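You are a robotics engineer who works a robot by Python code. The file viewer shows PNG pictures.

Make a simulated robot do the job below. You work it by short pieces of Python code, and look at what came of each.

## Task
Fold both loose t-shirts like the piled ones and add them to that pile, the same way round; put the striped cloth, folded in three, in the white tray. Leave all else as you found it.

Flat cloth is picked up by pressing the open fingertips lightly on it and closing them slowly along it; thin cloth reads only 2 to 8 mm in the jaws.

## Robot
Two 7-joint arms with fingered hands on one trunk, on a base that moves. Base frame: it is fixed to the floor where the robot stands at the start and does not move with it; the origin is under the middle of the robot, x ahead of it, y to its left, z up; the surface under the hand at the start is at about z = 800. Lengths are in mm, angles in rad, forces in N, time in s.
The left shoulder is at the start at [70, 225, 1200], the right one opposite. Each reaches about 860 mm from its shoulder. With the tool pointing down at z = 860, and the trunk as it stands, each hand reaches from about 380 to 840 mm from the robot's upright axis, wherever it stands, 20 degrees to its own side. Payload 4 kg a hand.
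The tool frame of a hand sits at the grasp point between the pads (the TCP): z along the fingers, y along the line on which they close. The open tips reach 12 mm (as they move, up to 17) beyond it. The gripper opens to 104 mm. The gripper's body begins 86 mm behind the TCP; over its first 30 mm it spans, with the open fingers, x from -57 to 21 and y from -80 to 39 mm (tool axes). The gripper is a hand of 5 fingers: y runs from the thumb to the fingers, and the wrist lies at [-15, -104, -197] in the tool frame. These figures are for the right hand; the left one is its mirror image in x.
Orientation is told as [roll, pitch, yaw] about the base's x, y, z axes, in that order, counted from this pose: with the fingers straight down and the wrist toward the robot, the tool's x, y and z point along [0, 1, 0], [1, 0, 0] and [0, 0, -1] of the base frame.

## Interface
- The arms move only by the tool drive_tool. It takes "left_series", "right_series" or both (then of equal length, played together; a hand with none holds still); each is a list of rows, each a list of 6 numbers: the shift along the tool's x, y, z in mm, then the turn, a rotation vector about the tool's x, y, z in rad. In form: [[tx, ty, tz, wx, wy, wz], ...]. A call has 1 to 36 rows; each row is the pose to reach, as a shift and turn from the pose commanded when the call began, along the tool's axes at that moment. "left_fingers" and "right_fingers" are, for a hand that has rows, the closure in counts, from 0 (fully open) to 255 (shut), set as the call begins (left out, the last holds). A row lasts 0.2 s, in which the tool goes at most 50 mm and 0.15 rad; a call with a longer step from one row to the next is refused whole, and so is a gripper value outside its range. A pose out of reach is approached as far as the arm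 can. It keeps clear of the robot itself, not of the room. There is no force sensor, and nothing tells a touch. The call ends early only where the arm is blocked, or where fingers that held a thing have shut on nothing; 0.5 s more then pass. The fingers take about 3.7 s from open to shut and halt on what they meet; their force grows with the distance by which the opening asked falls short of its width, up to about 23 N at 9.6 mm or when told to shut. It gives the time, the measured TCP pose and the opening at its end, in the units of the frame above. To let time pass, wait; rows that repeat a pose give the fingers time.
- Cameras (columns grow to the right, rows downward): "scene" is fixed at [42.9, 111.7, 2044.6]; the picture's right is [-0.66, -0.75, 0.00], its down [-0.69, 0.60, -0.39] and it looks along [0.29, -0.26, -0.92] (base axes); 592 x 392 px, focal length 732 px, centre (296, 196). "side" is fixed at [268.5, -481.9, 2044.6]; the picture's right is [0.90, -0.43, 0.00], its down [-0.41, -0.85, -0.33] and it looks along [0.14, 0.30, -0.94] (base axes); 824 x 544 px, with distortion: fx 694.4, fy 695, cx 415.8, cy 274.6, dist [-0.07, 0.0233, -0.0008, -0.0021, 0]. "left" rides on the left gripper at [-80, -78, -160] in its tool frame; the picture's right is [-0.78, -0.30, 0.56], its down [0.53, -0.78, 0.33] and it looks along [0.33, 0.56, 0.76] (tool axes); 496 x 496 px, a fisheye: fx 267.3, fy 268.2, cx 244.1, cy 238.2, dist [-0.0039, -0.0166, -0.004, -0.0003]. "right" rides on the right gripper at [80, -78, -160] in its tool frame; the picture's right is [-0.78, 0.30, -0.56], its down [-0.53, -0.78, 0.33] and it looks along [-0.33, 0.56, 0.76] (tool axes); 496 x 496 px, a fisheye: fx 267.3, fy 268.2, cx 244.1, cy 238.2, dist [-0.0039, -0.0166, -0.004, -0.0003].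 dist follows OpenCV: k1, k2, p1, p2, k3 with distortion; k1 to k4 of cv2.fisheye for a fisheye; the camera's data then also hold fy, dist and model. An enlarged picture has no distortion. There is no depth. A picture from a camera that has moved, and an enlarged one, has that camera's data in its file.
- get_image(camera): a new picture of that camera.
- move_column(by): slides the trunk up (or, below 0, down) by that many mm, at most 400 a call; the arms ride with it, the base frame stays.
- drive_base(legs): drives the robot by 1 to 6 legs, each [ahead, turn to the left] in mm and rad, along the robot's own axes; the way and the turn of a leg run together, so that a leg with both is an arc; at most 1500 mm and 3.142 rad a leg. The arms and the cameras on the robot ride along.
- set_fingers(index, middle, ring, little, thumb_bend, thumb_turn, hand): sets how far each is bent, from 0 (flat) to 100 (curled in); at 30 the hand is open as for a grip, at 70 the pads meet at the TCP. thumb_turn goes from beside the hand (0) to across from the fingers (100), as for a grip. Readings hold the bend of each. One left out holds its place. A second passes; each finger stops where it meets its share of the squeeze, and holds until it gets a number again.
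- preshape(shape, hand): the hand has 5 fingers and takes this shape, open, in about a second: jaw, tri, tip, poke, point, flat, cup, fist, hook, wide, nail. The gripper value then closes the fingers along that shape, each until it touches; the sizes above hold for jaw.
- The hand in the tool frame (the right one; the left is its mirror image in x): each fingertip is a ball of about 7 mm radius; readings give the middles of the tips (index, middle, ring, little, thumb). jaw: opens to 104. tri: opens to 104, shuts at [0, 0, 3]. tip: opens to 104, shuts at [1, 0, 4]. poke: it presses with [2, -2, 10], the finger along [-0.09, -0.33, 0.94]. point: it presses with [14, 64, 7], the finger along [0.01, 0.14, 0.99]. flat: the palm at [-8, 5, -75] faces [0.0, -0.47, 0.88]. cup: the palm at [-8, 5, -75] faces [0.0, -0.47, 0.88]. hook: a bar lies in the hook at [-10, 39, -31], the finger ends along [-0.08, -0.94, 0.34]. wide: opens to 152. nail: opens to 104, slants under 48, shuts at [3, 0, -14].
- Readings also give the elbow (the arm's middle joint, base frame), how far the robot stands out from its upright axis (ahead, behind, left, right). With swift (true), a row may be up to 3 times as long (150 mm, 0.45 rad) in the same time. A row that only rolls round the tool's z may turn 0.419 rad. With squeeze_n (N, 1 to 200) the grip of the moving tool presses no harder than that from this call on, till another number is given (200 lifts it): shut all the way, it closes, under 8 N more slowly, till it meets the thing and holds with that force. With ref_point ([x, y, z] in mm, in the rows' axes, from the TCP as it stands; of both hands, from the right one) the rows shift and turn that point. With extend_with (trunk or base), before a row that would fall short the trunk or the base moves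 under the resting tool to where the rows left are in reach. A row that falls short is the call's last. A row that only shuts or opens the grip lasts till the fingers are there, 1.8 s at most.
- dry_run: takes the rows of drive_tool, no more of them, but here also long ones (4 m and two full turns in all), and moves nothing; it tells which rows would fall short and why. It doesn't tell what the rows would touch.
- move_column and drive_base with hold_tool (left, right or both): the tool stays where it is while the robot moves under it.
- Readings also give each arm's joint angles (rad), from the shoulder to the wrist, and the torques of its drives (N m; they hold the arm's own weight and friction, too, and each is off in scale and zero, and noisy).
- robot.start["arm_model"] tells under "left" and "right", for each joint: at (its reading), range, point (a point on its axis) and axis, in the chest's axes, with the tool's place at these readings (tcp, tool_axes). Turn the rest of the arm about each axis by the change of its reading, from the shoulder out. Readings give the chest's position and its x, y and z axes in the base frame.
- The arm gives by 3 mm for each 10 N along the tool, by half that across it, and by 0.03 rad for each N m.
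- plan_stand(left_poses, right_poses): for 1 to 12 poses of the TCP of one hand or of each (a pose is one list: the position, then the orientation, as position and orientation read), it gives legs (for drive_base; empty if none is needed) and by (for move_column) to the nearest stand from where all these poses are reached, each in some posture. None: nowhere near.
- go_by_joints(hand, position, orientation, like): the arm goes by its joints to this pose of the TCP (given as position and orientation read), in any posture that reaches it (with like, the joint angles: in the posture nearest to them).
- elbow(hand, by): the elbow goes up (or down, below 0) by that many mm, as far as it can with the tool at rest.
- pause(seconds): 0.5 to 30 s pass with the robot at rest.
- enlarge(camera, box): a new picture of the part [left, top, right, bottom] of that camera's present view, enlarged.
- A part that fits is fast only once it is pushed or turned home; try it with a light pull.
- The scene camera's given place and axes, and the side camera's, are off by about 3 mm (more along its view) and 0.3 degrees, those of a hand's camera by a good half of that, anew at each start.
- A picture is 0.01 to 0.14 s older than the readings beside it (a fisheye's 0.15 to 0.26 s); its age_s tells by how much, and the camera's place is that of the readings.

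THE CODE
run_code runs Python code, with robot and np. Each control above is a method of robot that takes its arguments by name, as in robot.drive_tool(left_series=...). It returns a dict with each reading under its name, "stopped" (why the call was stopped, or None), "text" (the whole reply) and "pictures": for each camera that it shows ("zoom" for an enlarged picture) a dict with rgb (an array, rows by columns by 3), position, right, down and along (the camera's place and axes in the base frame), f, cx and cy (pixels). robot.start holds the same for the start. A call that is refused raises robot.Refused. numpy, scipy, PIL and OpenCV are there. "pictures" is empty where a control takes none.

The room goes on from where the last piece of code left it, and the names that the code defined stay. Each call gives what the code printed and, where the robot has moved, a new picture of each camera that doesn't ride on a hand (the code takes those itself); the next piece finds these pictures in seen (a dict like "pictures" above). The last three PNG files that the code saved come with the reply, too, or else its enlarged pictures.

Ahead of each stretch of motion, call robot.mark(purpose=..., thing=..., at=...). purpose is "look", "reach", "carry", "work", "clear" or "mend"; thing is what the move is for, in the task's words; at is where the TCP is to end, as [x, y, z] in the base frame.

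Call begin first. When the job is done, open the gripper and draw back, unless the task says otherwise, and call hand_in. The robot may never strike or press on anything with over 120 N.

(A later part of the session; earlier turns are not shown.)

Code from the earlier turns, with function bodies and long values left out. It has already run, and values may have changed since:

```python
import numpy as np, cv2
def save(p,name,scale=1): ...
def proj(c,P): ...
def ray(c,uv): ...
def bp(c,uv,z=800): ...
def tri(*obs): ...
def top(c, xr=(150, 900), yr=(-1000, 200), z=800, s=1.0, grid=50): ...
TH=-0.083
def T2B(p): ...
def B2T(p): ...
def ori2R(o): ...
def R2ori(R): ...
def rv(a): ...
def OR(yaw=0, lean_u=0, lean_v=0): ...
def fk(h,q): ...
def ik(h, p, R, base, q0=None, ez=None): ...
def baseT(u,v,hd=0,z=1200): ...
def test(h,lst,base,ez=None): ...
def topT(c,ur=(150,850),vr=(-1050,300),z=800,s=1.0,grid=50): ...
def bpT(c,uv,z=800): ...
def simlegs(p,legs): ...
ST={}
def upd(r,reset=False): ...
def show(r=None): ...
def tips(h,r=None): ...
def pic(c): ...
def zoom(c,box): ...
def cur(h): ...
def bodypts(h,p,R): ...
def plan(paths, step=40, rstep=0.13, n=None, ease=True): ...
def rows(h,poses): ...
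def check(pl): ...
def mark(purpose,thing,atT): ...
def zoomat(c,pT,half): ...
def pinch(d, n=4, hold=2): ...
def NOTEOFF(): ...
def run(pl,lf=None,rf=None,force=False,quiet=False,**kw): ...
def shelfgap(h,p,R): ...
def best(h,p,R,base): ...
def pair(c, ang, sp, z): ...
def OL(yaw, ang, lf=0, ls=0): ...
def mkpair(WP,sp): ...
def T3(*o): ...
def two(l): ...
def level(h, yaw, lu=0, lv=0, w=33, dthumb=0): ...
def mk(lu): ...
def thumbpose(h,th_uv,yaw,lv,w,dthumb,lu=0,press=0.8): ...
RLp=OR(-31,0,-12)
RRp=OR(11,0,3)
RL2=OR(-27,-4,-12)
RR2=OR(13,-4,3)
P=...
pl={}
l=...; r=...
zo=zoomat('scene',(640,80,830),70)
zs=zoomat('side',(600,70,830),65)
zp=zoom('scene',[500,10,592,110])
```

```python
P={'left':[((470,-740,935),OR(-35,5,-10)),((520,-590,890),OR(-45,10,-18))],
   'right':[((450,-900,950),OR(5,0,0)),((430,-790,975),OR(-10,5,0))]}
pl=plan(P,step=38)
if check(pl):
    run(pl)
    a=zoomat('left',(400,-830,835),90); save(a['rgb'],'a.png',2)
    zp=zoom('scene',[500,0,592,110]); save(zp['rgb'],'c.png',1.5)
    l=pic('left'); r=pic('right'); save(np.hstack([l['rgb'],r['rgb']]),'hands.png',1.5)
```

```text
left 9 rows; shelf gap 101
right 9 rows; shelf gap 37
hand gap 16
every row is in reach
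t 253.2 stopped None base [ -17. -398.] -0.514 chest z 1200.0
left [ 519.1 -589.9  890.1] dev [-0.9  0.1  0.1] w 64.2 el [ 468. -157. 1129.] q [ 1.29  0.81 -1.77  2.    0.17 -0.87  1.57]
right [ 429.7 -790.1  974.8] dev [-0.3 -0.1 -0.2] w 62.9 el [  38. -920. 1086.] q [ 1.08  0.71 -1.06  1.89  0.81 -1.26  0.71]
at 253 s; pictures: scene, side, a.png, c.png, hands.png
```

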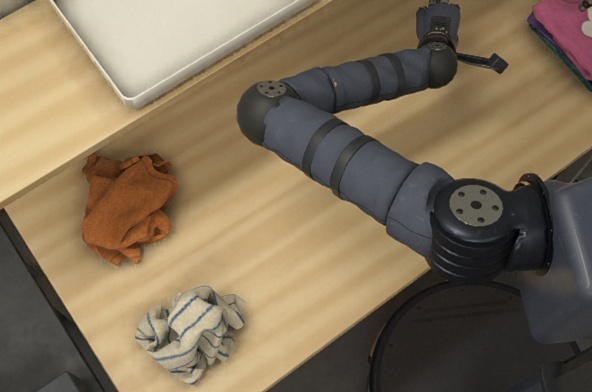

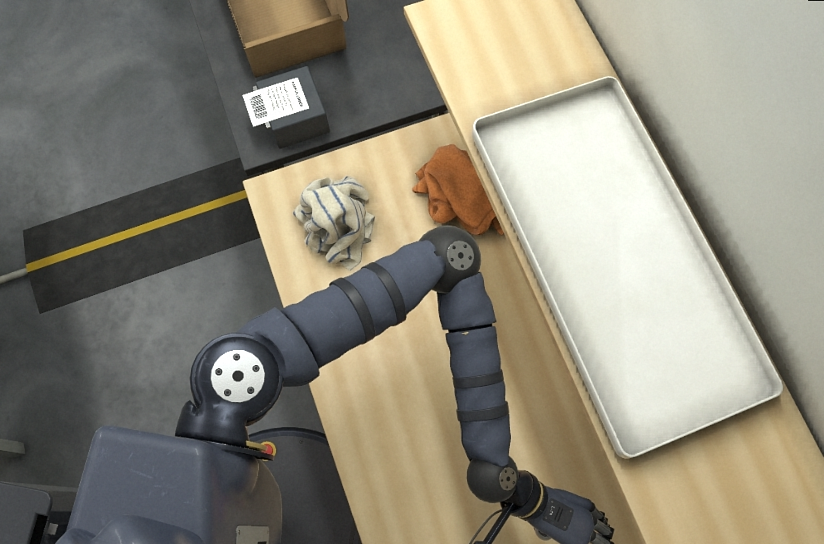

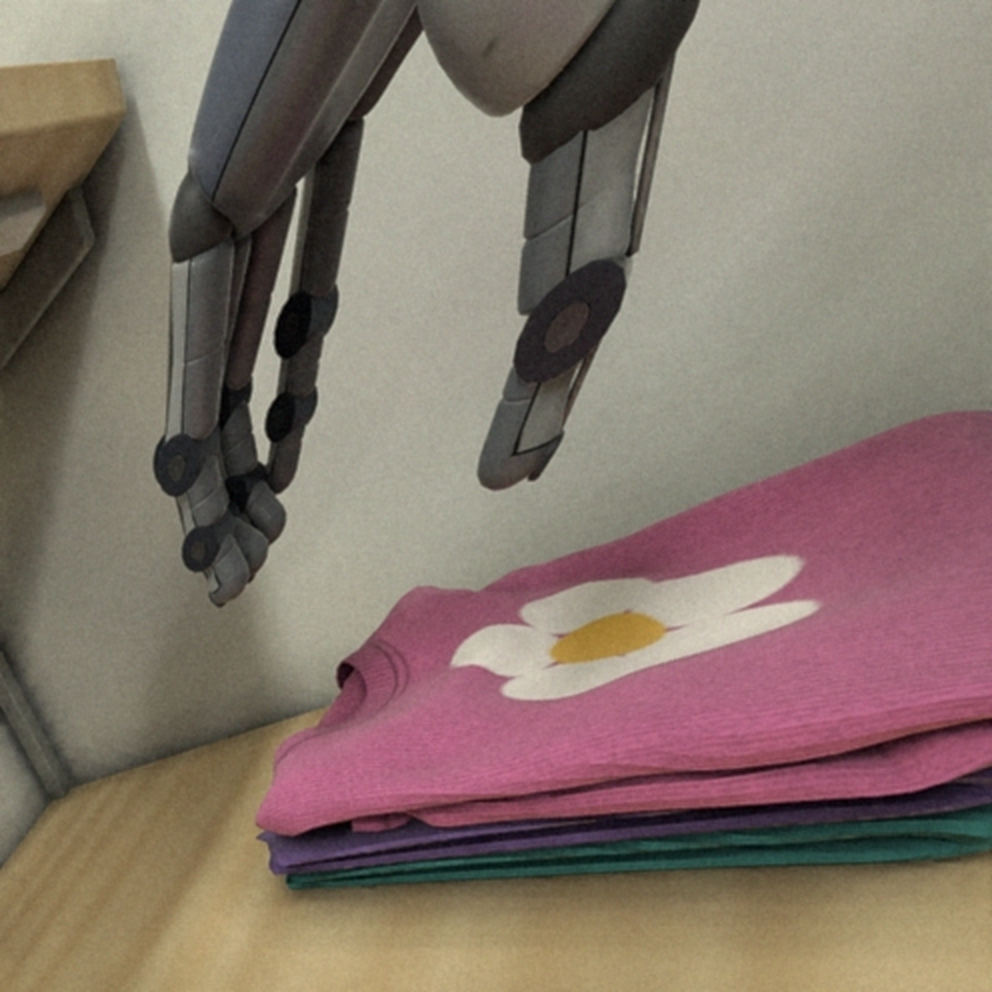

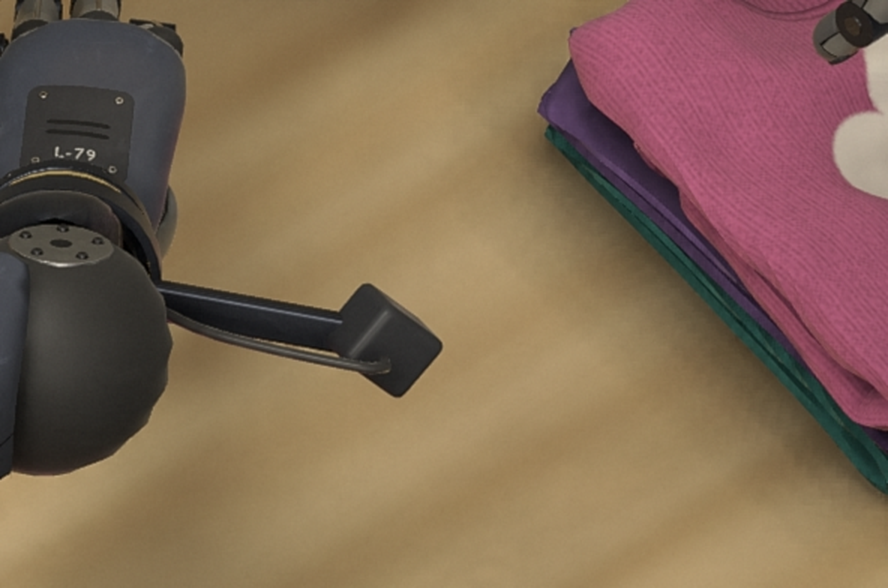

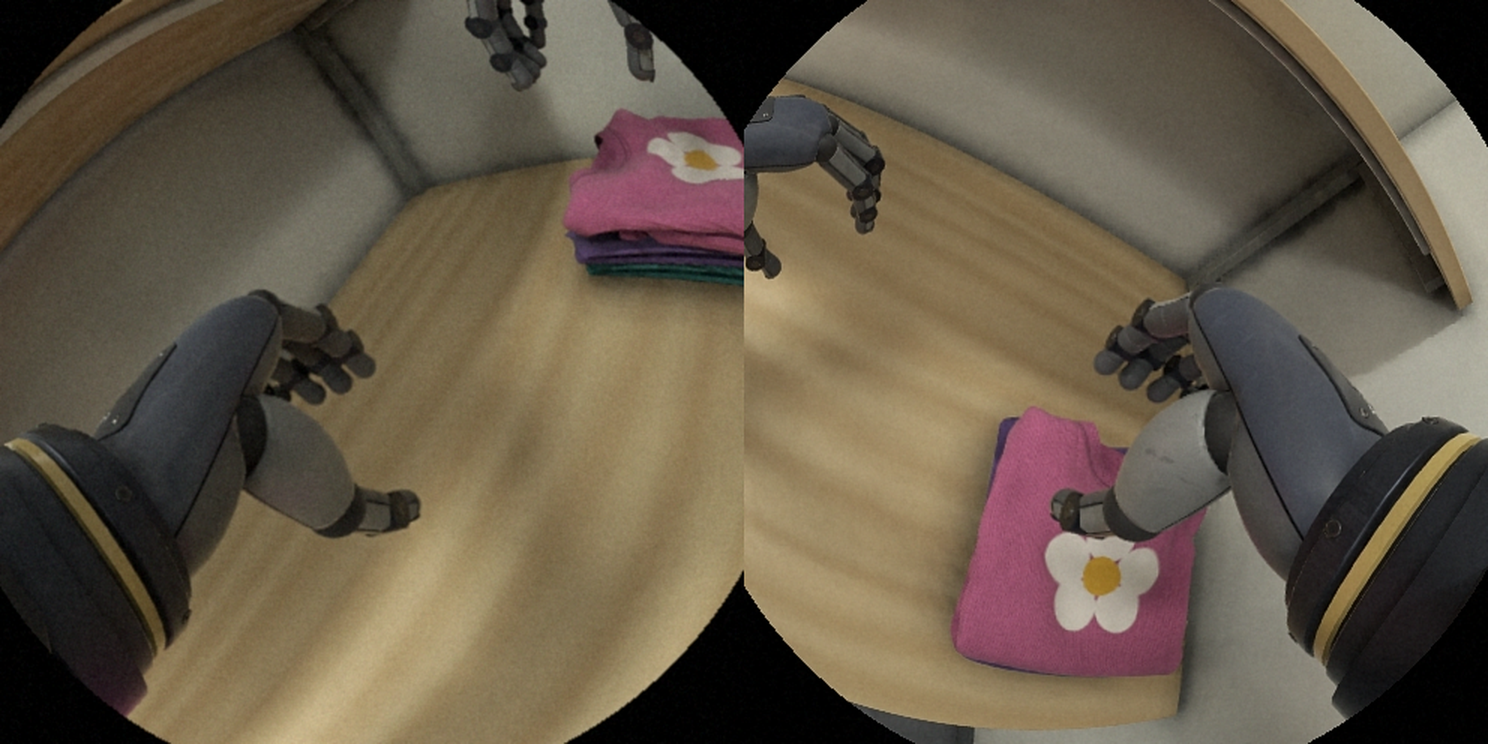

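```python
a=zoom('left',[360,60,496,200]); save(a['rgb'],'a.png',2)
b=zoom('right',[120,250,330,470]); save(b['rgb'],'b.png',1.8)
save(np.hstack([topT(zo,(480,790),(-70,240),815,2.5,20),topT(zs,(480,790),(-70,240),815,2.5,20)]),'c.png',1)
```

```text
at 253 s; pictures: a.png, b.png, c.png
```

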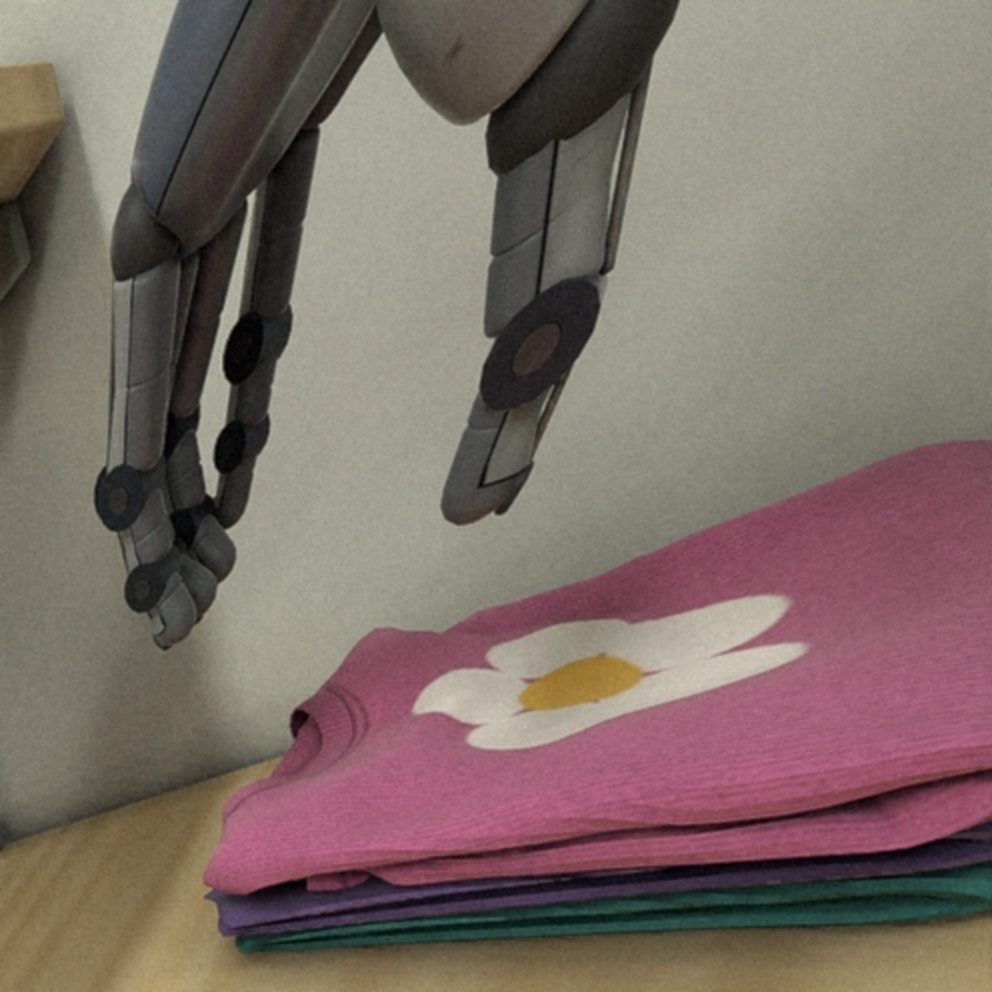

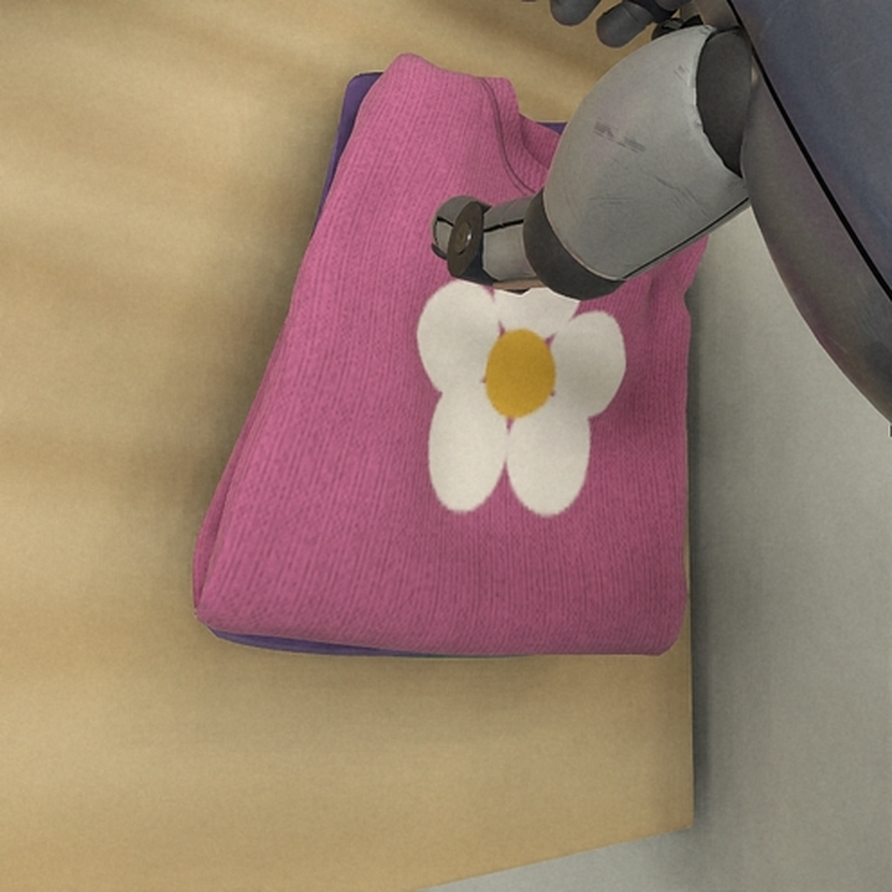

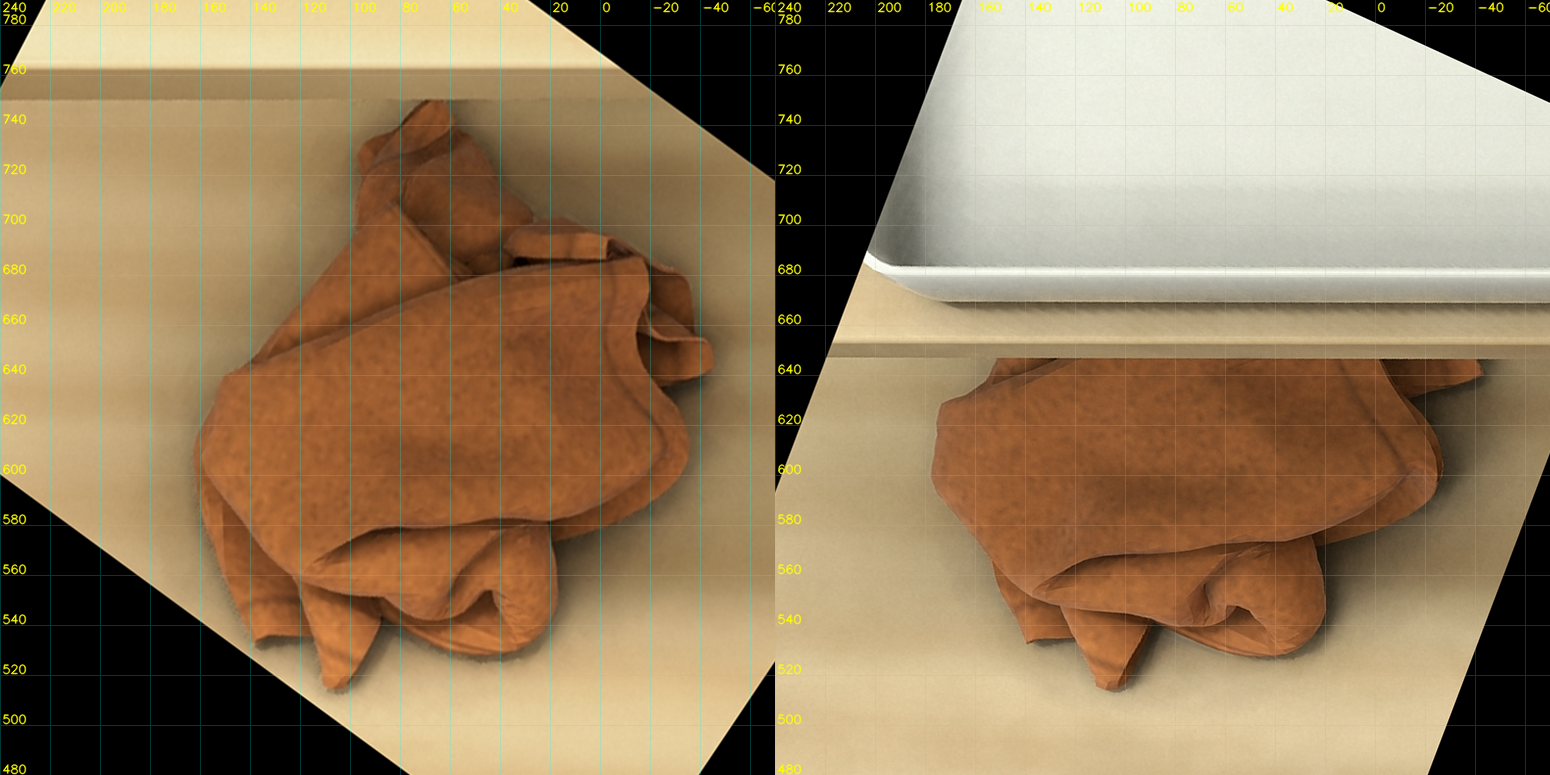

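```python
def ride(legs,n=8):
    x,y,hd=ST['robot x, y, heading']; b=B2T([x,y,0]); u,v,h=b[0],b[1],hd-TH
    u0,v0,h0=u,v,h; g={'left':1e9,'right':1e9}; out={}
    for d,a in legs:
        for i in range(n):
            dd,aa=d/n,a/n; c=dd*np.sinc(aa/2/np.pi); u+=c*np.cos(h+aa/2); v+=c*np.sin(h+aa/2); h+=aa
            Rz=rv([0,0,h-h0])
            for k in g:
                p,R=cur(k); q=Rz@(p-[u0,v0,0])+[u,v,0]; g[k]=min(g[k],shelfgap(k,q,Rz@R)); out[k]=np.round(q)
    print('base',round(u),round(v),round(h,3),'gaps',{k:round(x) for k,x in g.items()},out)
    return min(g.values())
legs=[[-20,0.52]]
if ride(legs)>15:
    mark('reach','orange t-shirt',(640,-30,815))
    rr=robot.drive_base(legs=legs); upd(rr,True); show()
    a=zoomat('right',(640,30,820),45); save(a['rgb'],'a.png',2)
    l=pic('left'); r=pic('right'); save(np.hstack([l['rgb'],r['rgb']]),'hands.png',1.5)
```

```text
base -36 -393 0.006 gaps {'left': 116, 'right': 26} {'left': array([ 525., -293.,  890.]), 'right': array([ 547., -511.,  975.])}
t 255.2 stopped None base [ -35. -395.] -0.009 chest z 1200.0
left [ 525.3 -297.5  889.7] dev [0. 0. 0.] w 64.2 el [ 267.   55. 1129.] q [ 1.29  0.81 -1.77  2.    0.17 -0.87  1.56]
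right [ 545.4 -516.6  975. ] dev [0. 0. 0.] w 62.9 el [ 266. -822. 1085.] q [ 1.08  0.71 -1.06  1.89  0.81 -1.26  0.71]
at 255 s; pictures: scene, side, a.png, hands.png
```

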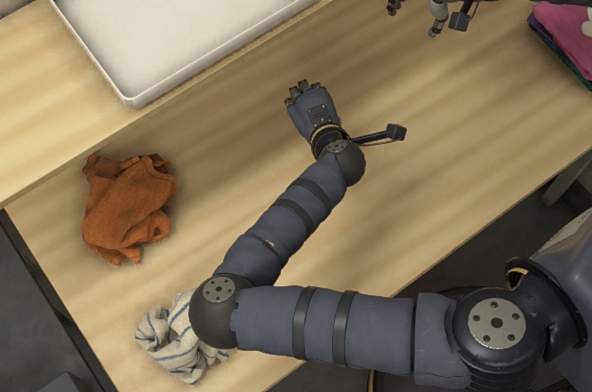

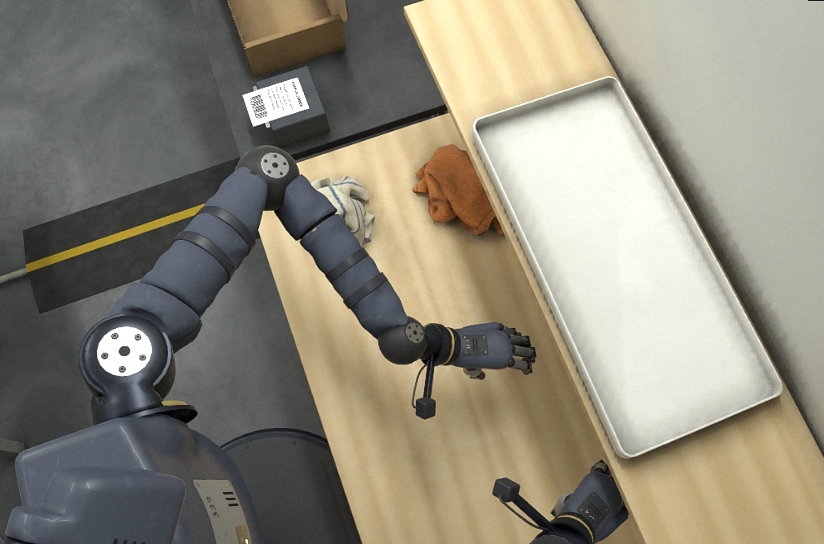

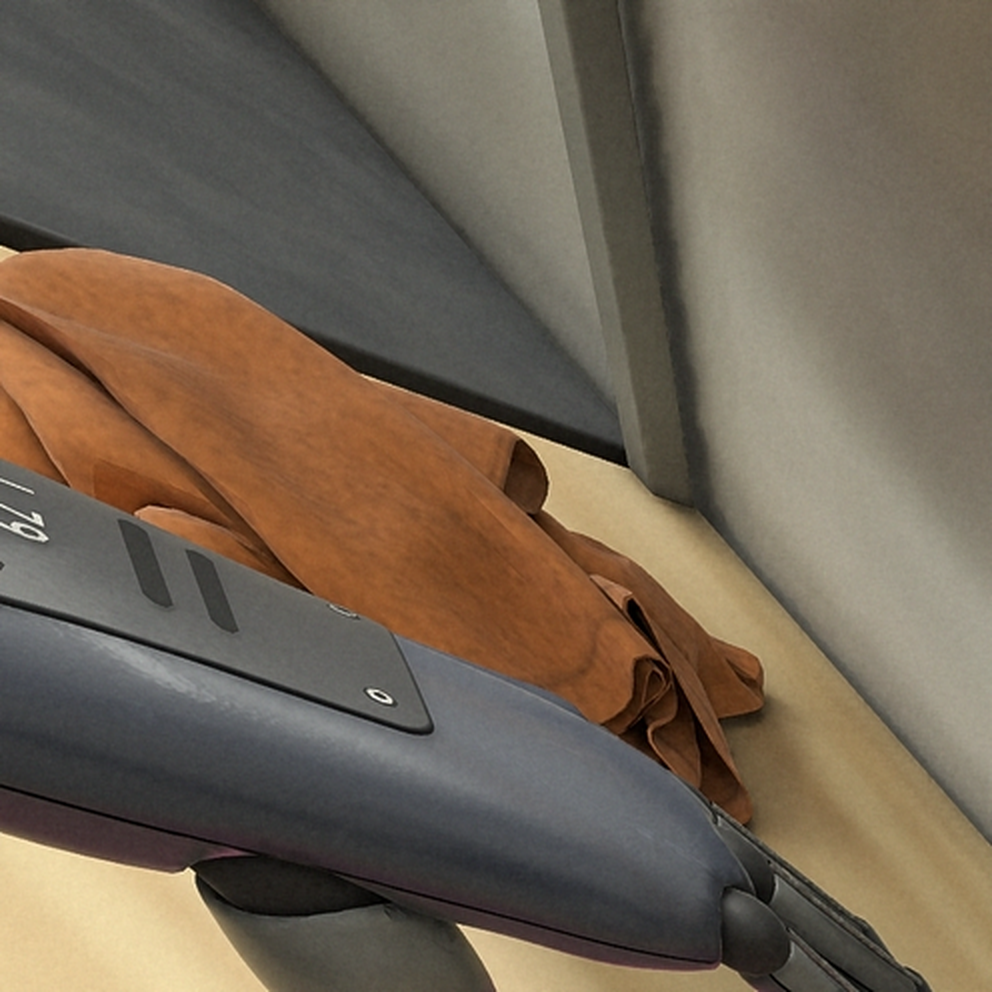

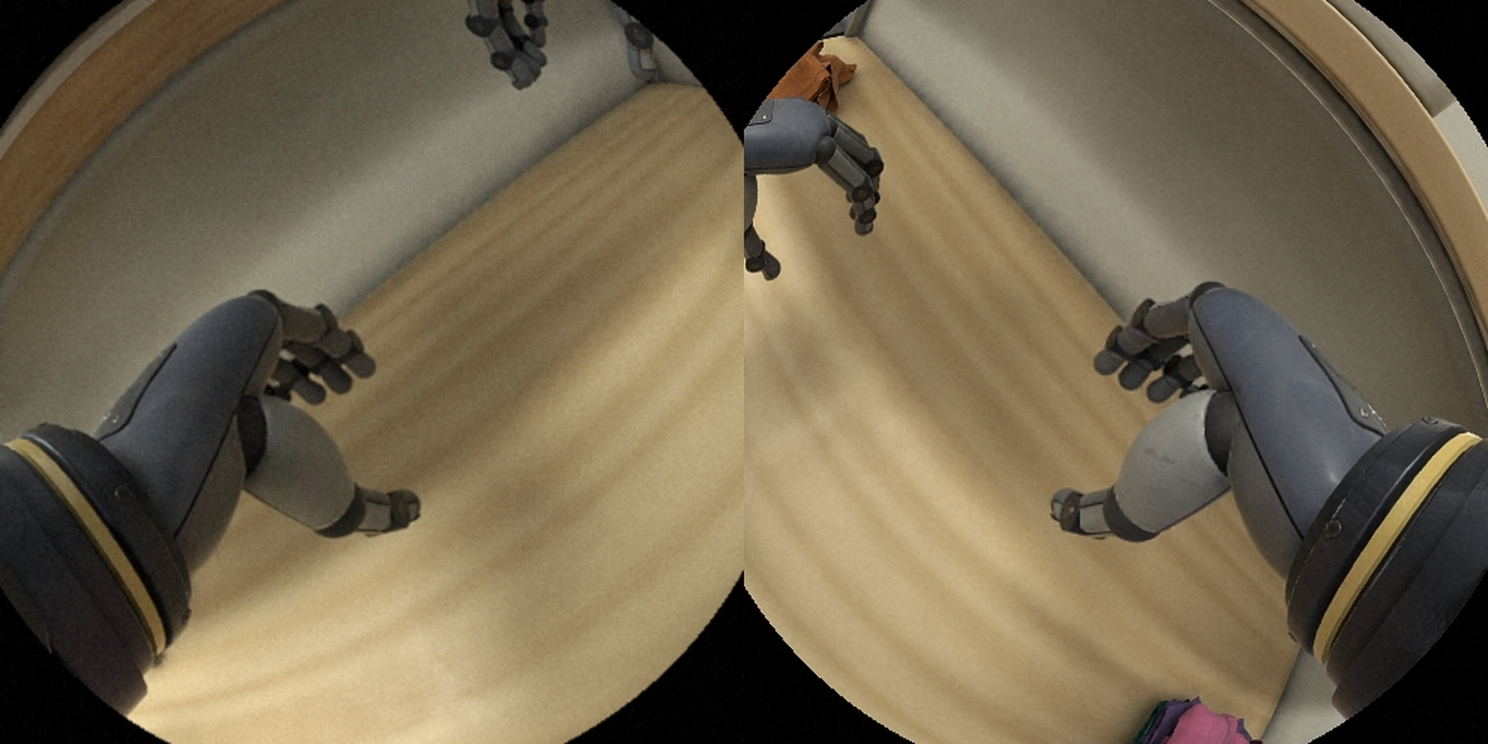

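```python
P={'left':[((535,-150,920),OR(-10,10,-8)),((570,-10,915),OR(0,12,0))],
   'right':[((530,-400,930),OR(25,5,5)),((540,-260,870),OR(35,5,12))]}
pl=plan(P,step=42)
if check(pl):
    run(pl)
    a=zoomat('right',(645,0,820),55); save(a['rgb'],'a.png',2)
    b=zoomat('left',(650,10,820),75); save(b['rgb'],'b.png',2)
    l=pic('left'); r=pic('right'); save(np.hstack([l['rgb'],r['rgb']]),'hands.png',1.5)
```

```text
left 9 rows; shelf gap 76
right 9 rows; shelf gap 33
hand gap 122
every row is in reach
t 257.4 stopped None base [ -35. -395.] -0.011 chest z 1201.2
left [570.2  -9.1 915. ] dev [0.2 0.9 0. ] w 64.2 el [ 165.  135. 1193.] q [ 1.56  1.23 -1.92  1.74  0.74 -0.58  1.04]
right [ 539.4 -259.5  869.8] dev [-0.6  0.5 -0.2] w 62.8 el [ 308. -648. 1021.] q [ 0.97  0.14 -1.26  1.44  0.55 -0.92  0.71]
at 257 s; pictures: scene, side, a.png, b.png, hands.png
```

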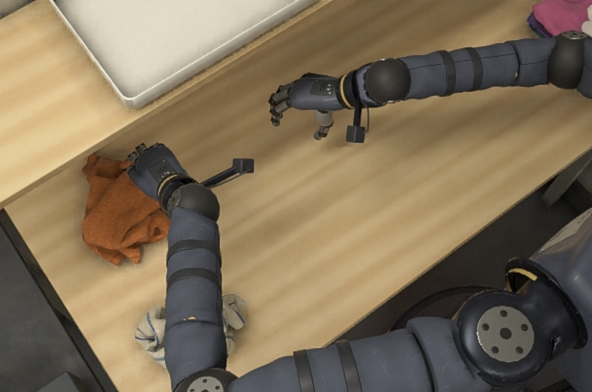

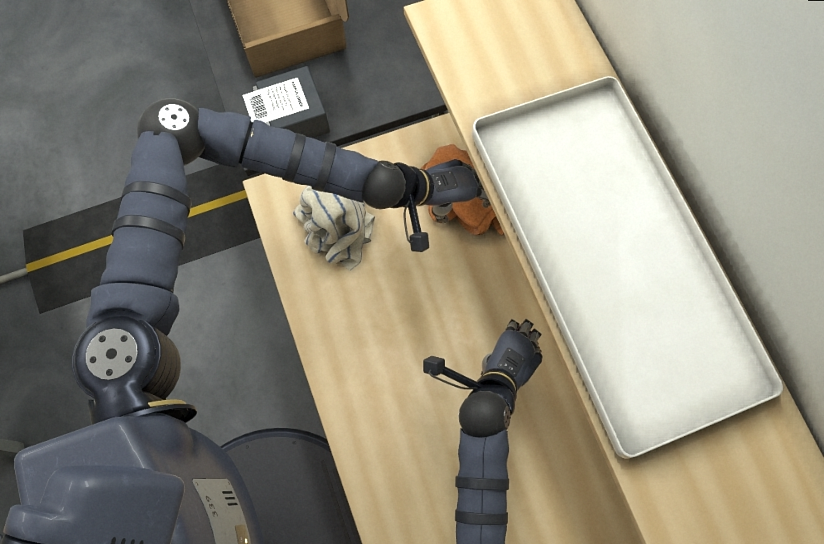

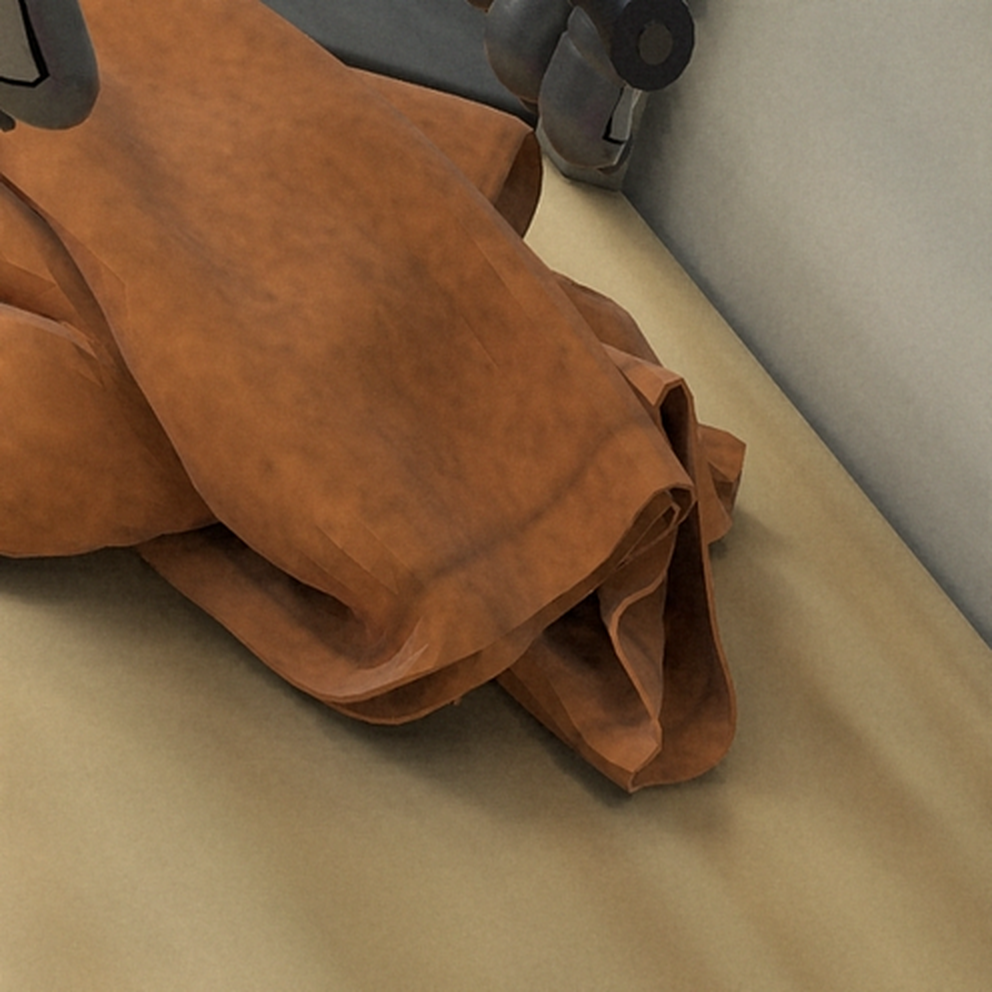

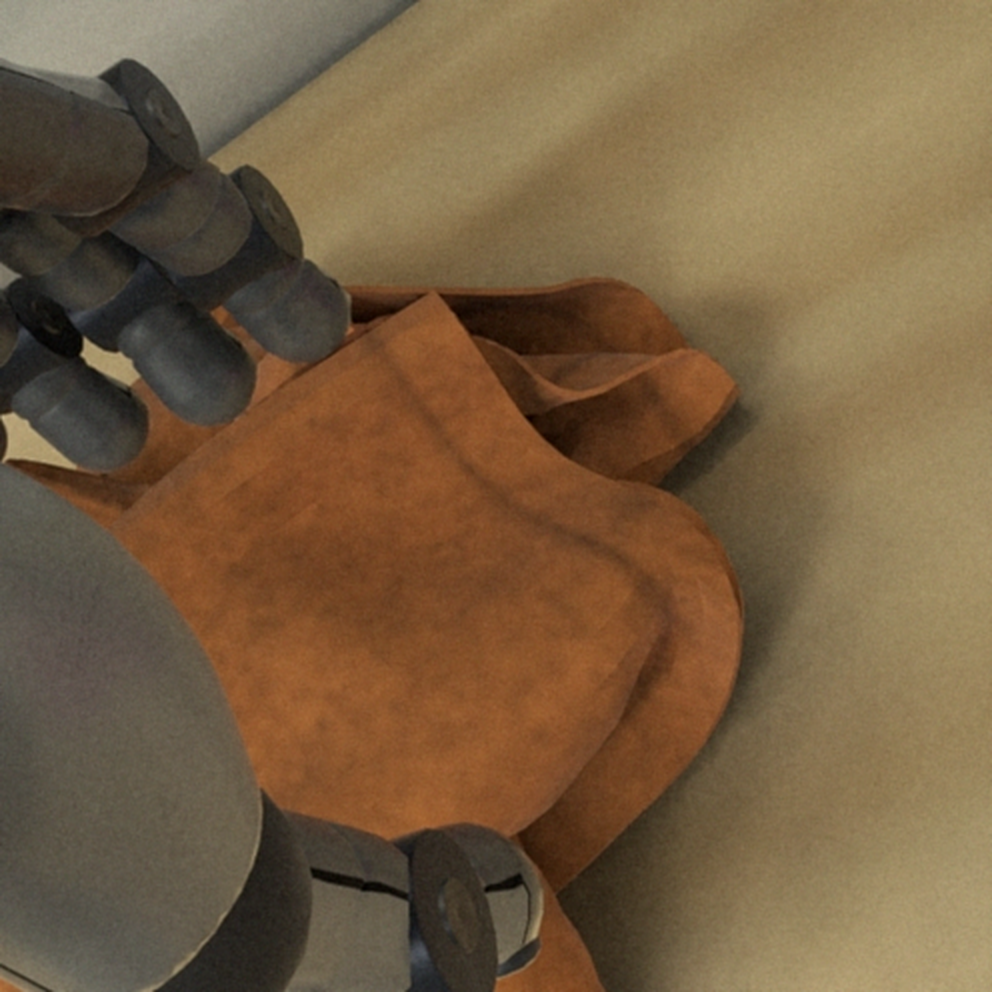

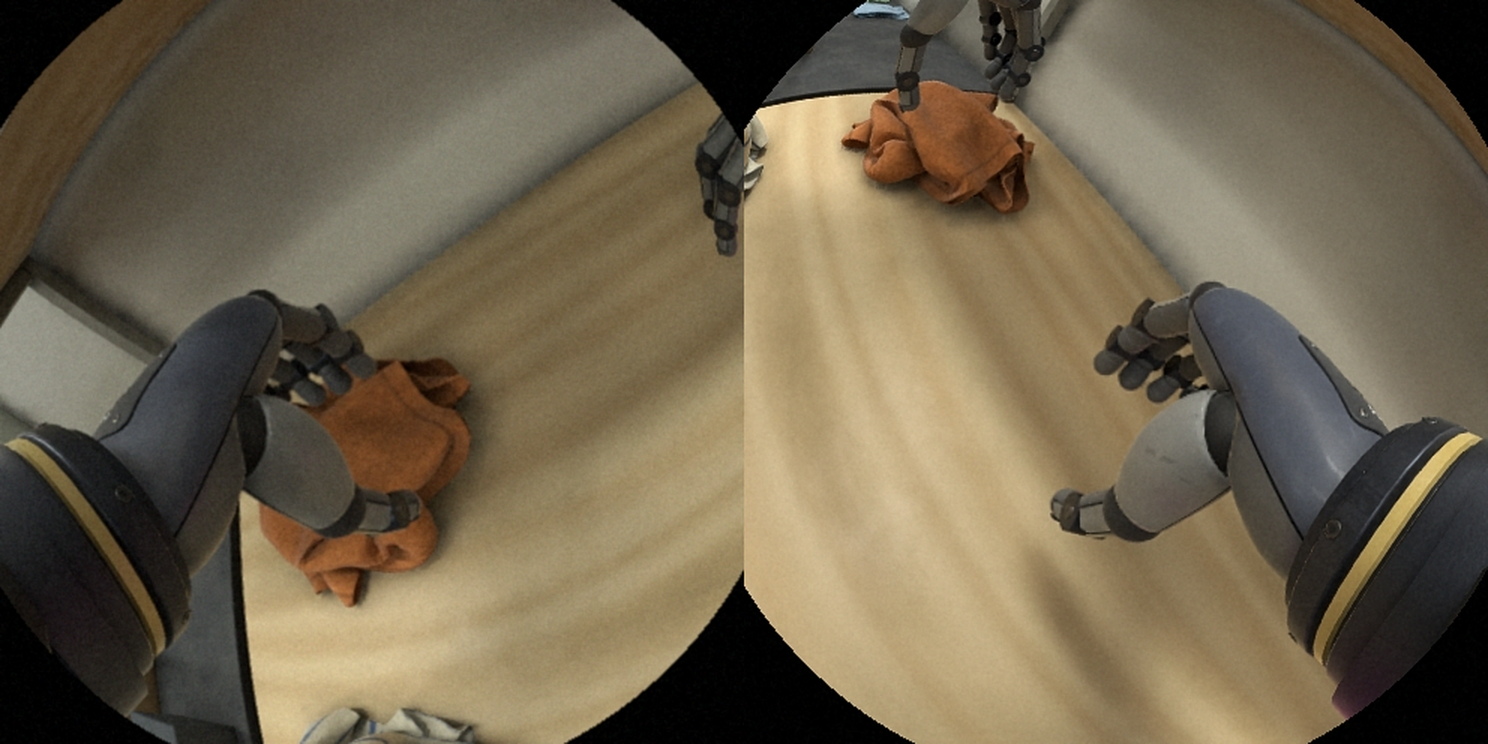

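```python
pA=T3((a,(632,790),2),(b,(738,398),2)); pB=T3((a,(685,487),2),(b,(432,293),2)); pC=T3((a,(660,735),2),(b,(692,350),2))
print(pA,pB,pC)
a2=zoomat('right',(660,-15,825),24); save(a2['rgb'],'a.png',2)
a3=zoomat('right',(600,-10,812),24); save(a3['rgb'],'b.png',2)
z2=zoomat('scene',(670,-5,820),30); save(z2['rgb'],'c.png',1.6)
```

```text
(array([643.6, -38.2, 801.8]), [2.1, 2.1]) (array([657.8,  -7. , 854.7]), [3.6, 3.6]) (array([646.7, -37.2, 816.4]), [2.8, 2.8])
at 257 s; pictures: a.png, b.png, c.png
```

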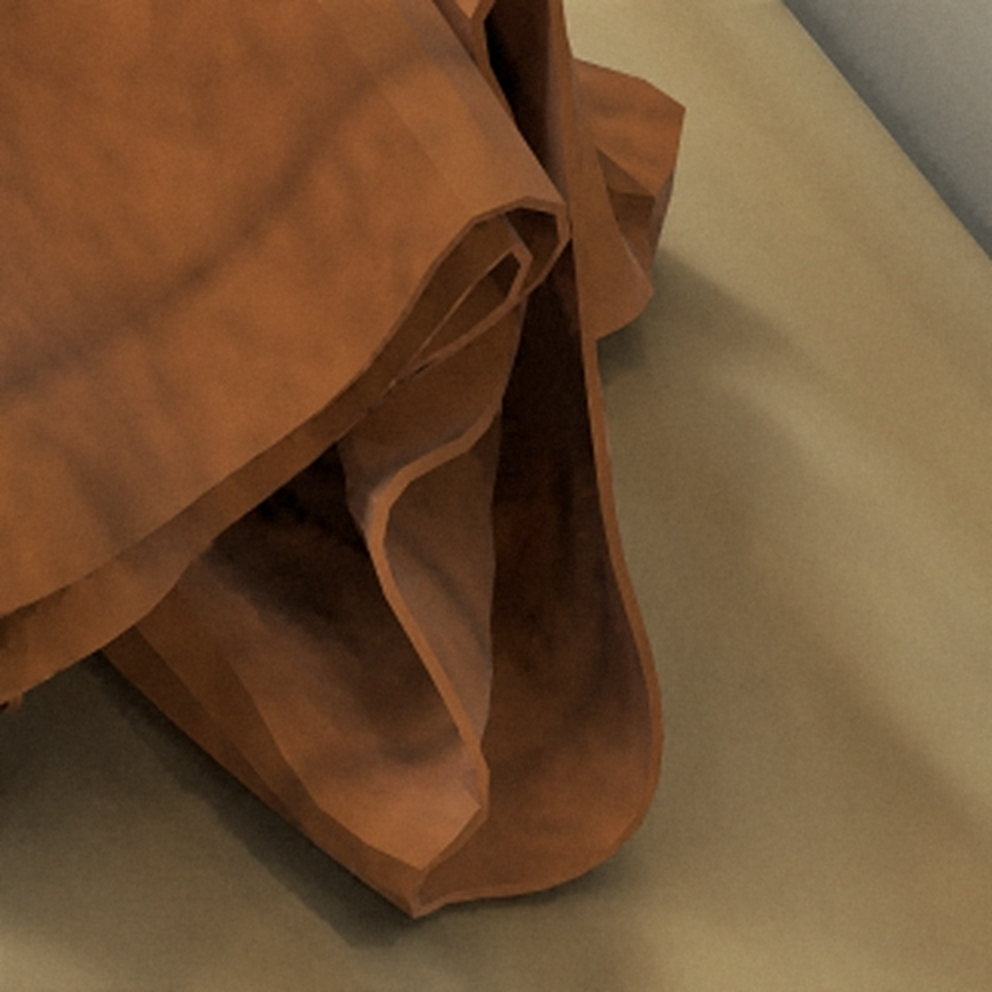

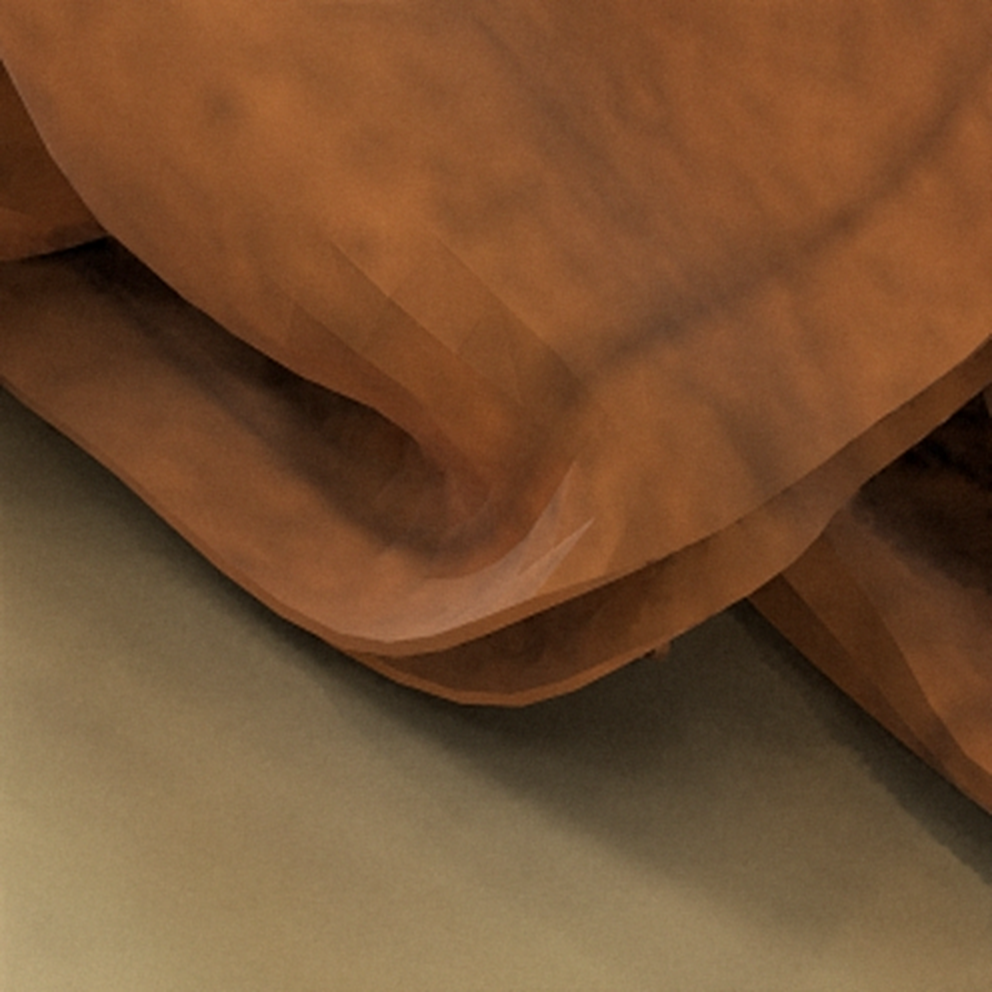

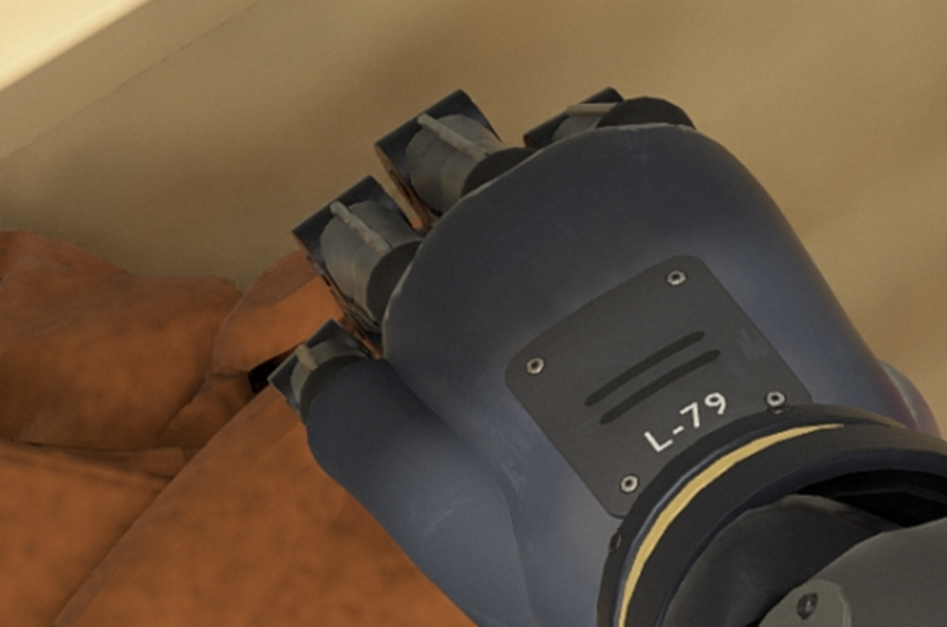

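```python
R,zc=level('left',-12,6,26,26,3)
zax=B2T(R[:,2])
g=np.array([647,-26,zc-0.3])
print(zc,zax,np.round([g+B2T(R@np.array(t)) for t in ([-6,20,4],[11,20,4],[28,20,0],[43,22,-12],[0,-20,2.5])],0).tolist())
P={'left':[(g-zax*75+[0,-5,0],R),(g-zax*35,R),(g,R)]}
pl=plan(P,step=22)
if check(pl):
    run(pl,lf=191)
    print(np.round(tips('left'),1).tolist())
    a=zoomat('right',(645,-20,820),35); save(a['rgb'],'a.png',2)
    b=zoomat('left',(647,-26,812),70); save(b['rgb'],'b.png',2)
```

```text
814.4561091727451 [ 0.11376466  0.43477662 -0.89332351] [[666.0, -34.0, 808.0], [669.0, -19.0, 816.0], [672.0, -6.0, 827.0], [675.0, 2.0, 845.0], [628.0, -21.0, 812.0]]
left 10 rows; shelf gap 34
every row is in reach
t 260.2 stopped None base [ -35. -395.] -0.011 chest z 1203.2
left [646.5 -25.4 815. ] dev [-0.5  0.6  0.8] w 26.5 el [ 288.   41. 1159.] q [ 1.43  0.74 -2.03  1.26  0.65 -0.68  0.85]
right [ 539.6 -259.9  870.4] dev [-0.4  0.1  0.4] w 62.8 el [ 308. -648. 1022.] q [ 0.97  0.14 -1.26  1.43  0.55 -0.92  0.71]
[[665.2, -33.4, 809.2], [668.6, -18.1, 816.5], [671.3, -6.1, 828.1], [675.9, 1.3, 845.0], [627.0, -18.7, 811.1]]
at 260 s; pictures: scene, side, a.png, b.png
```

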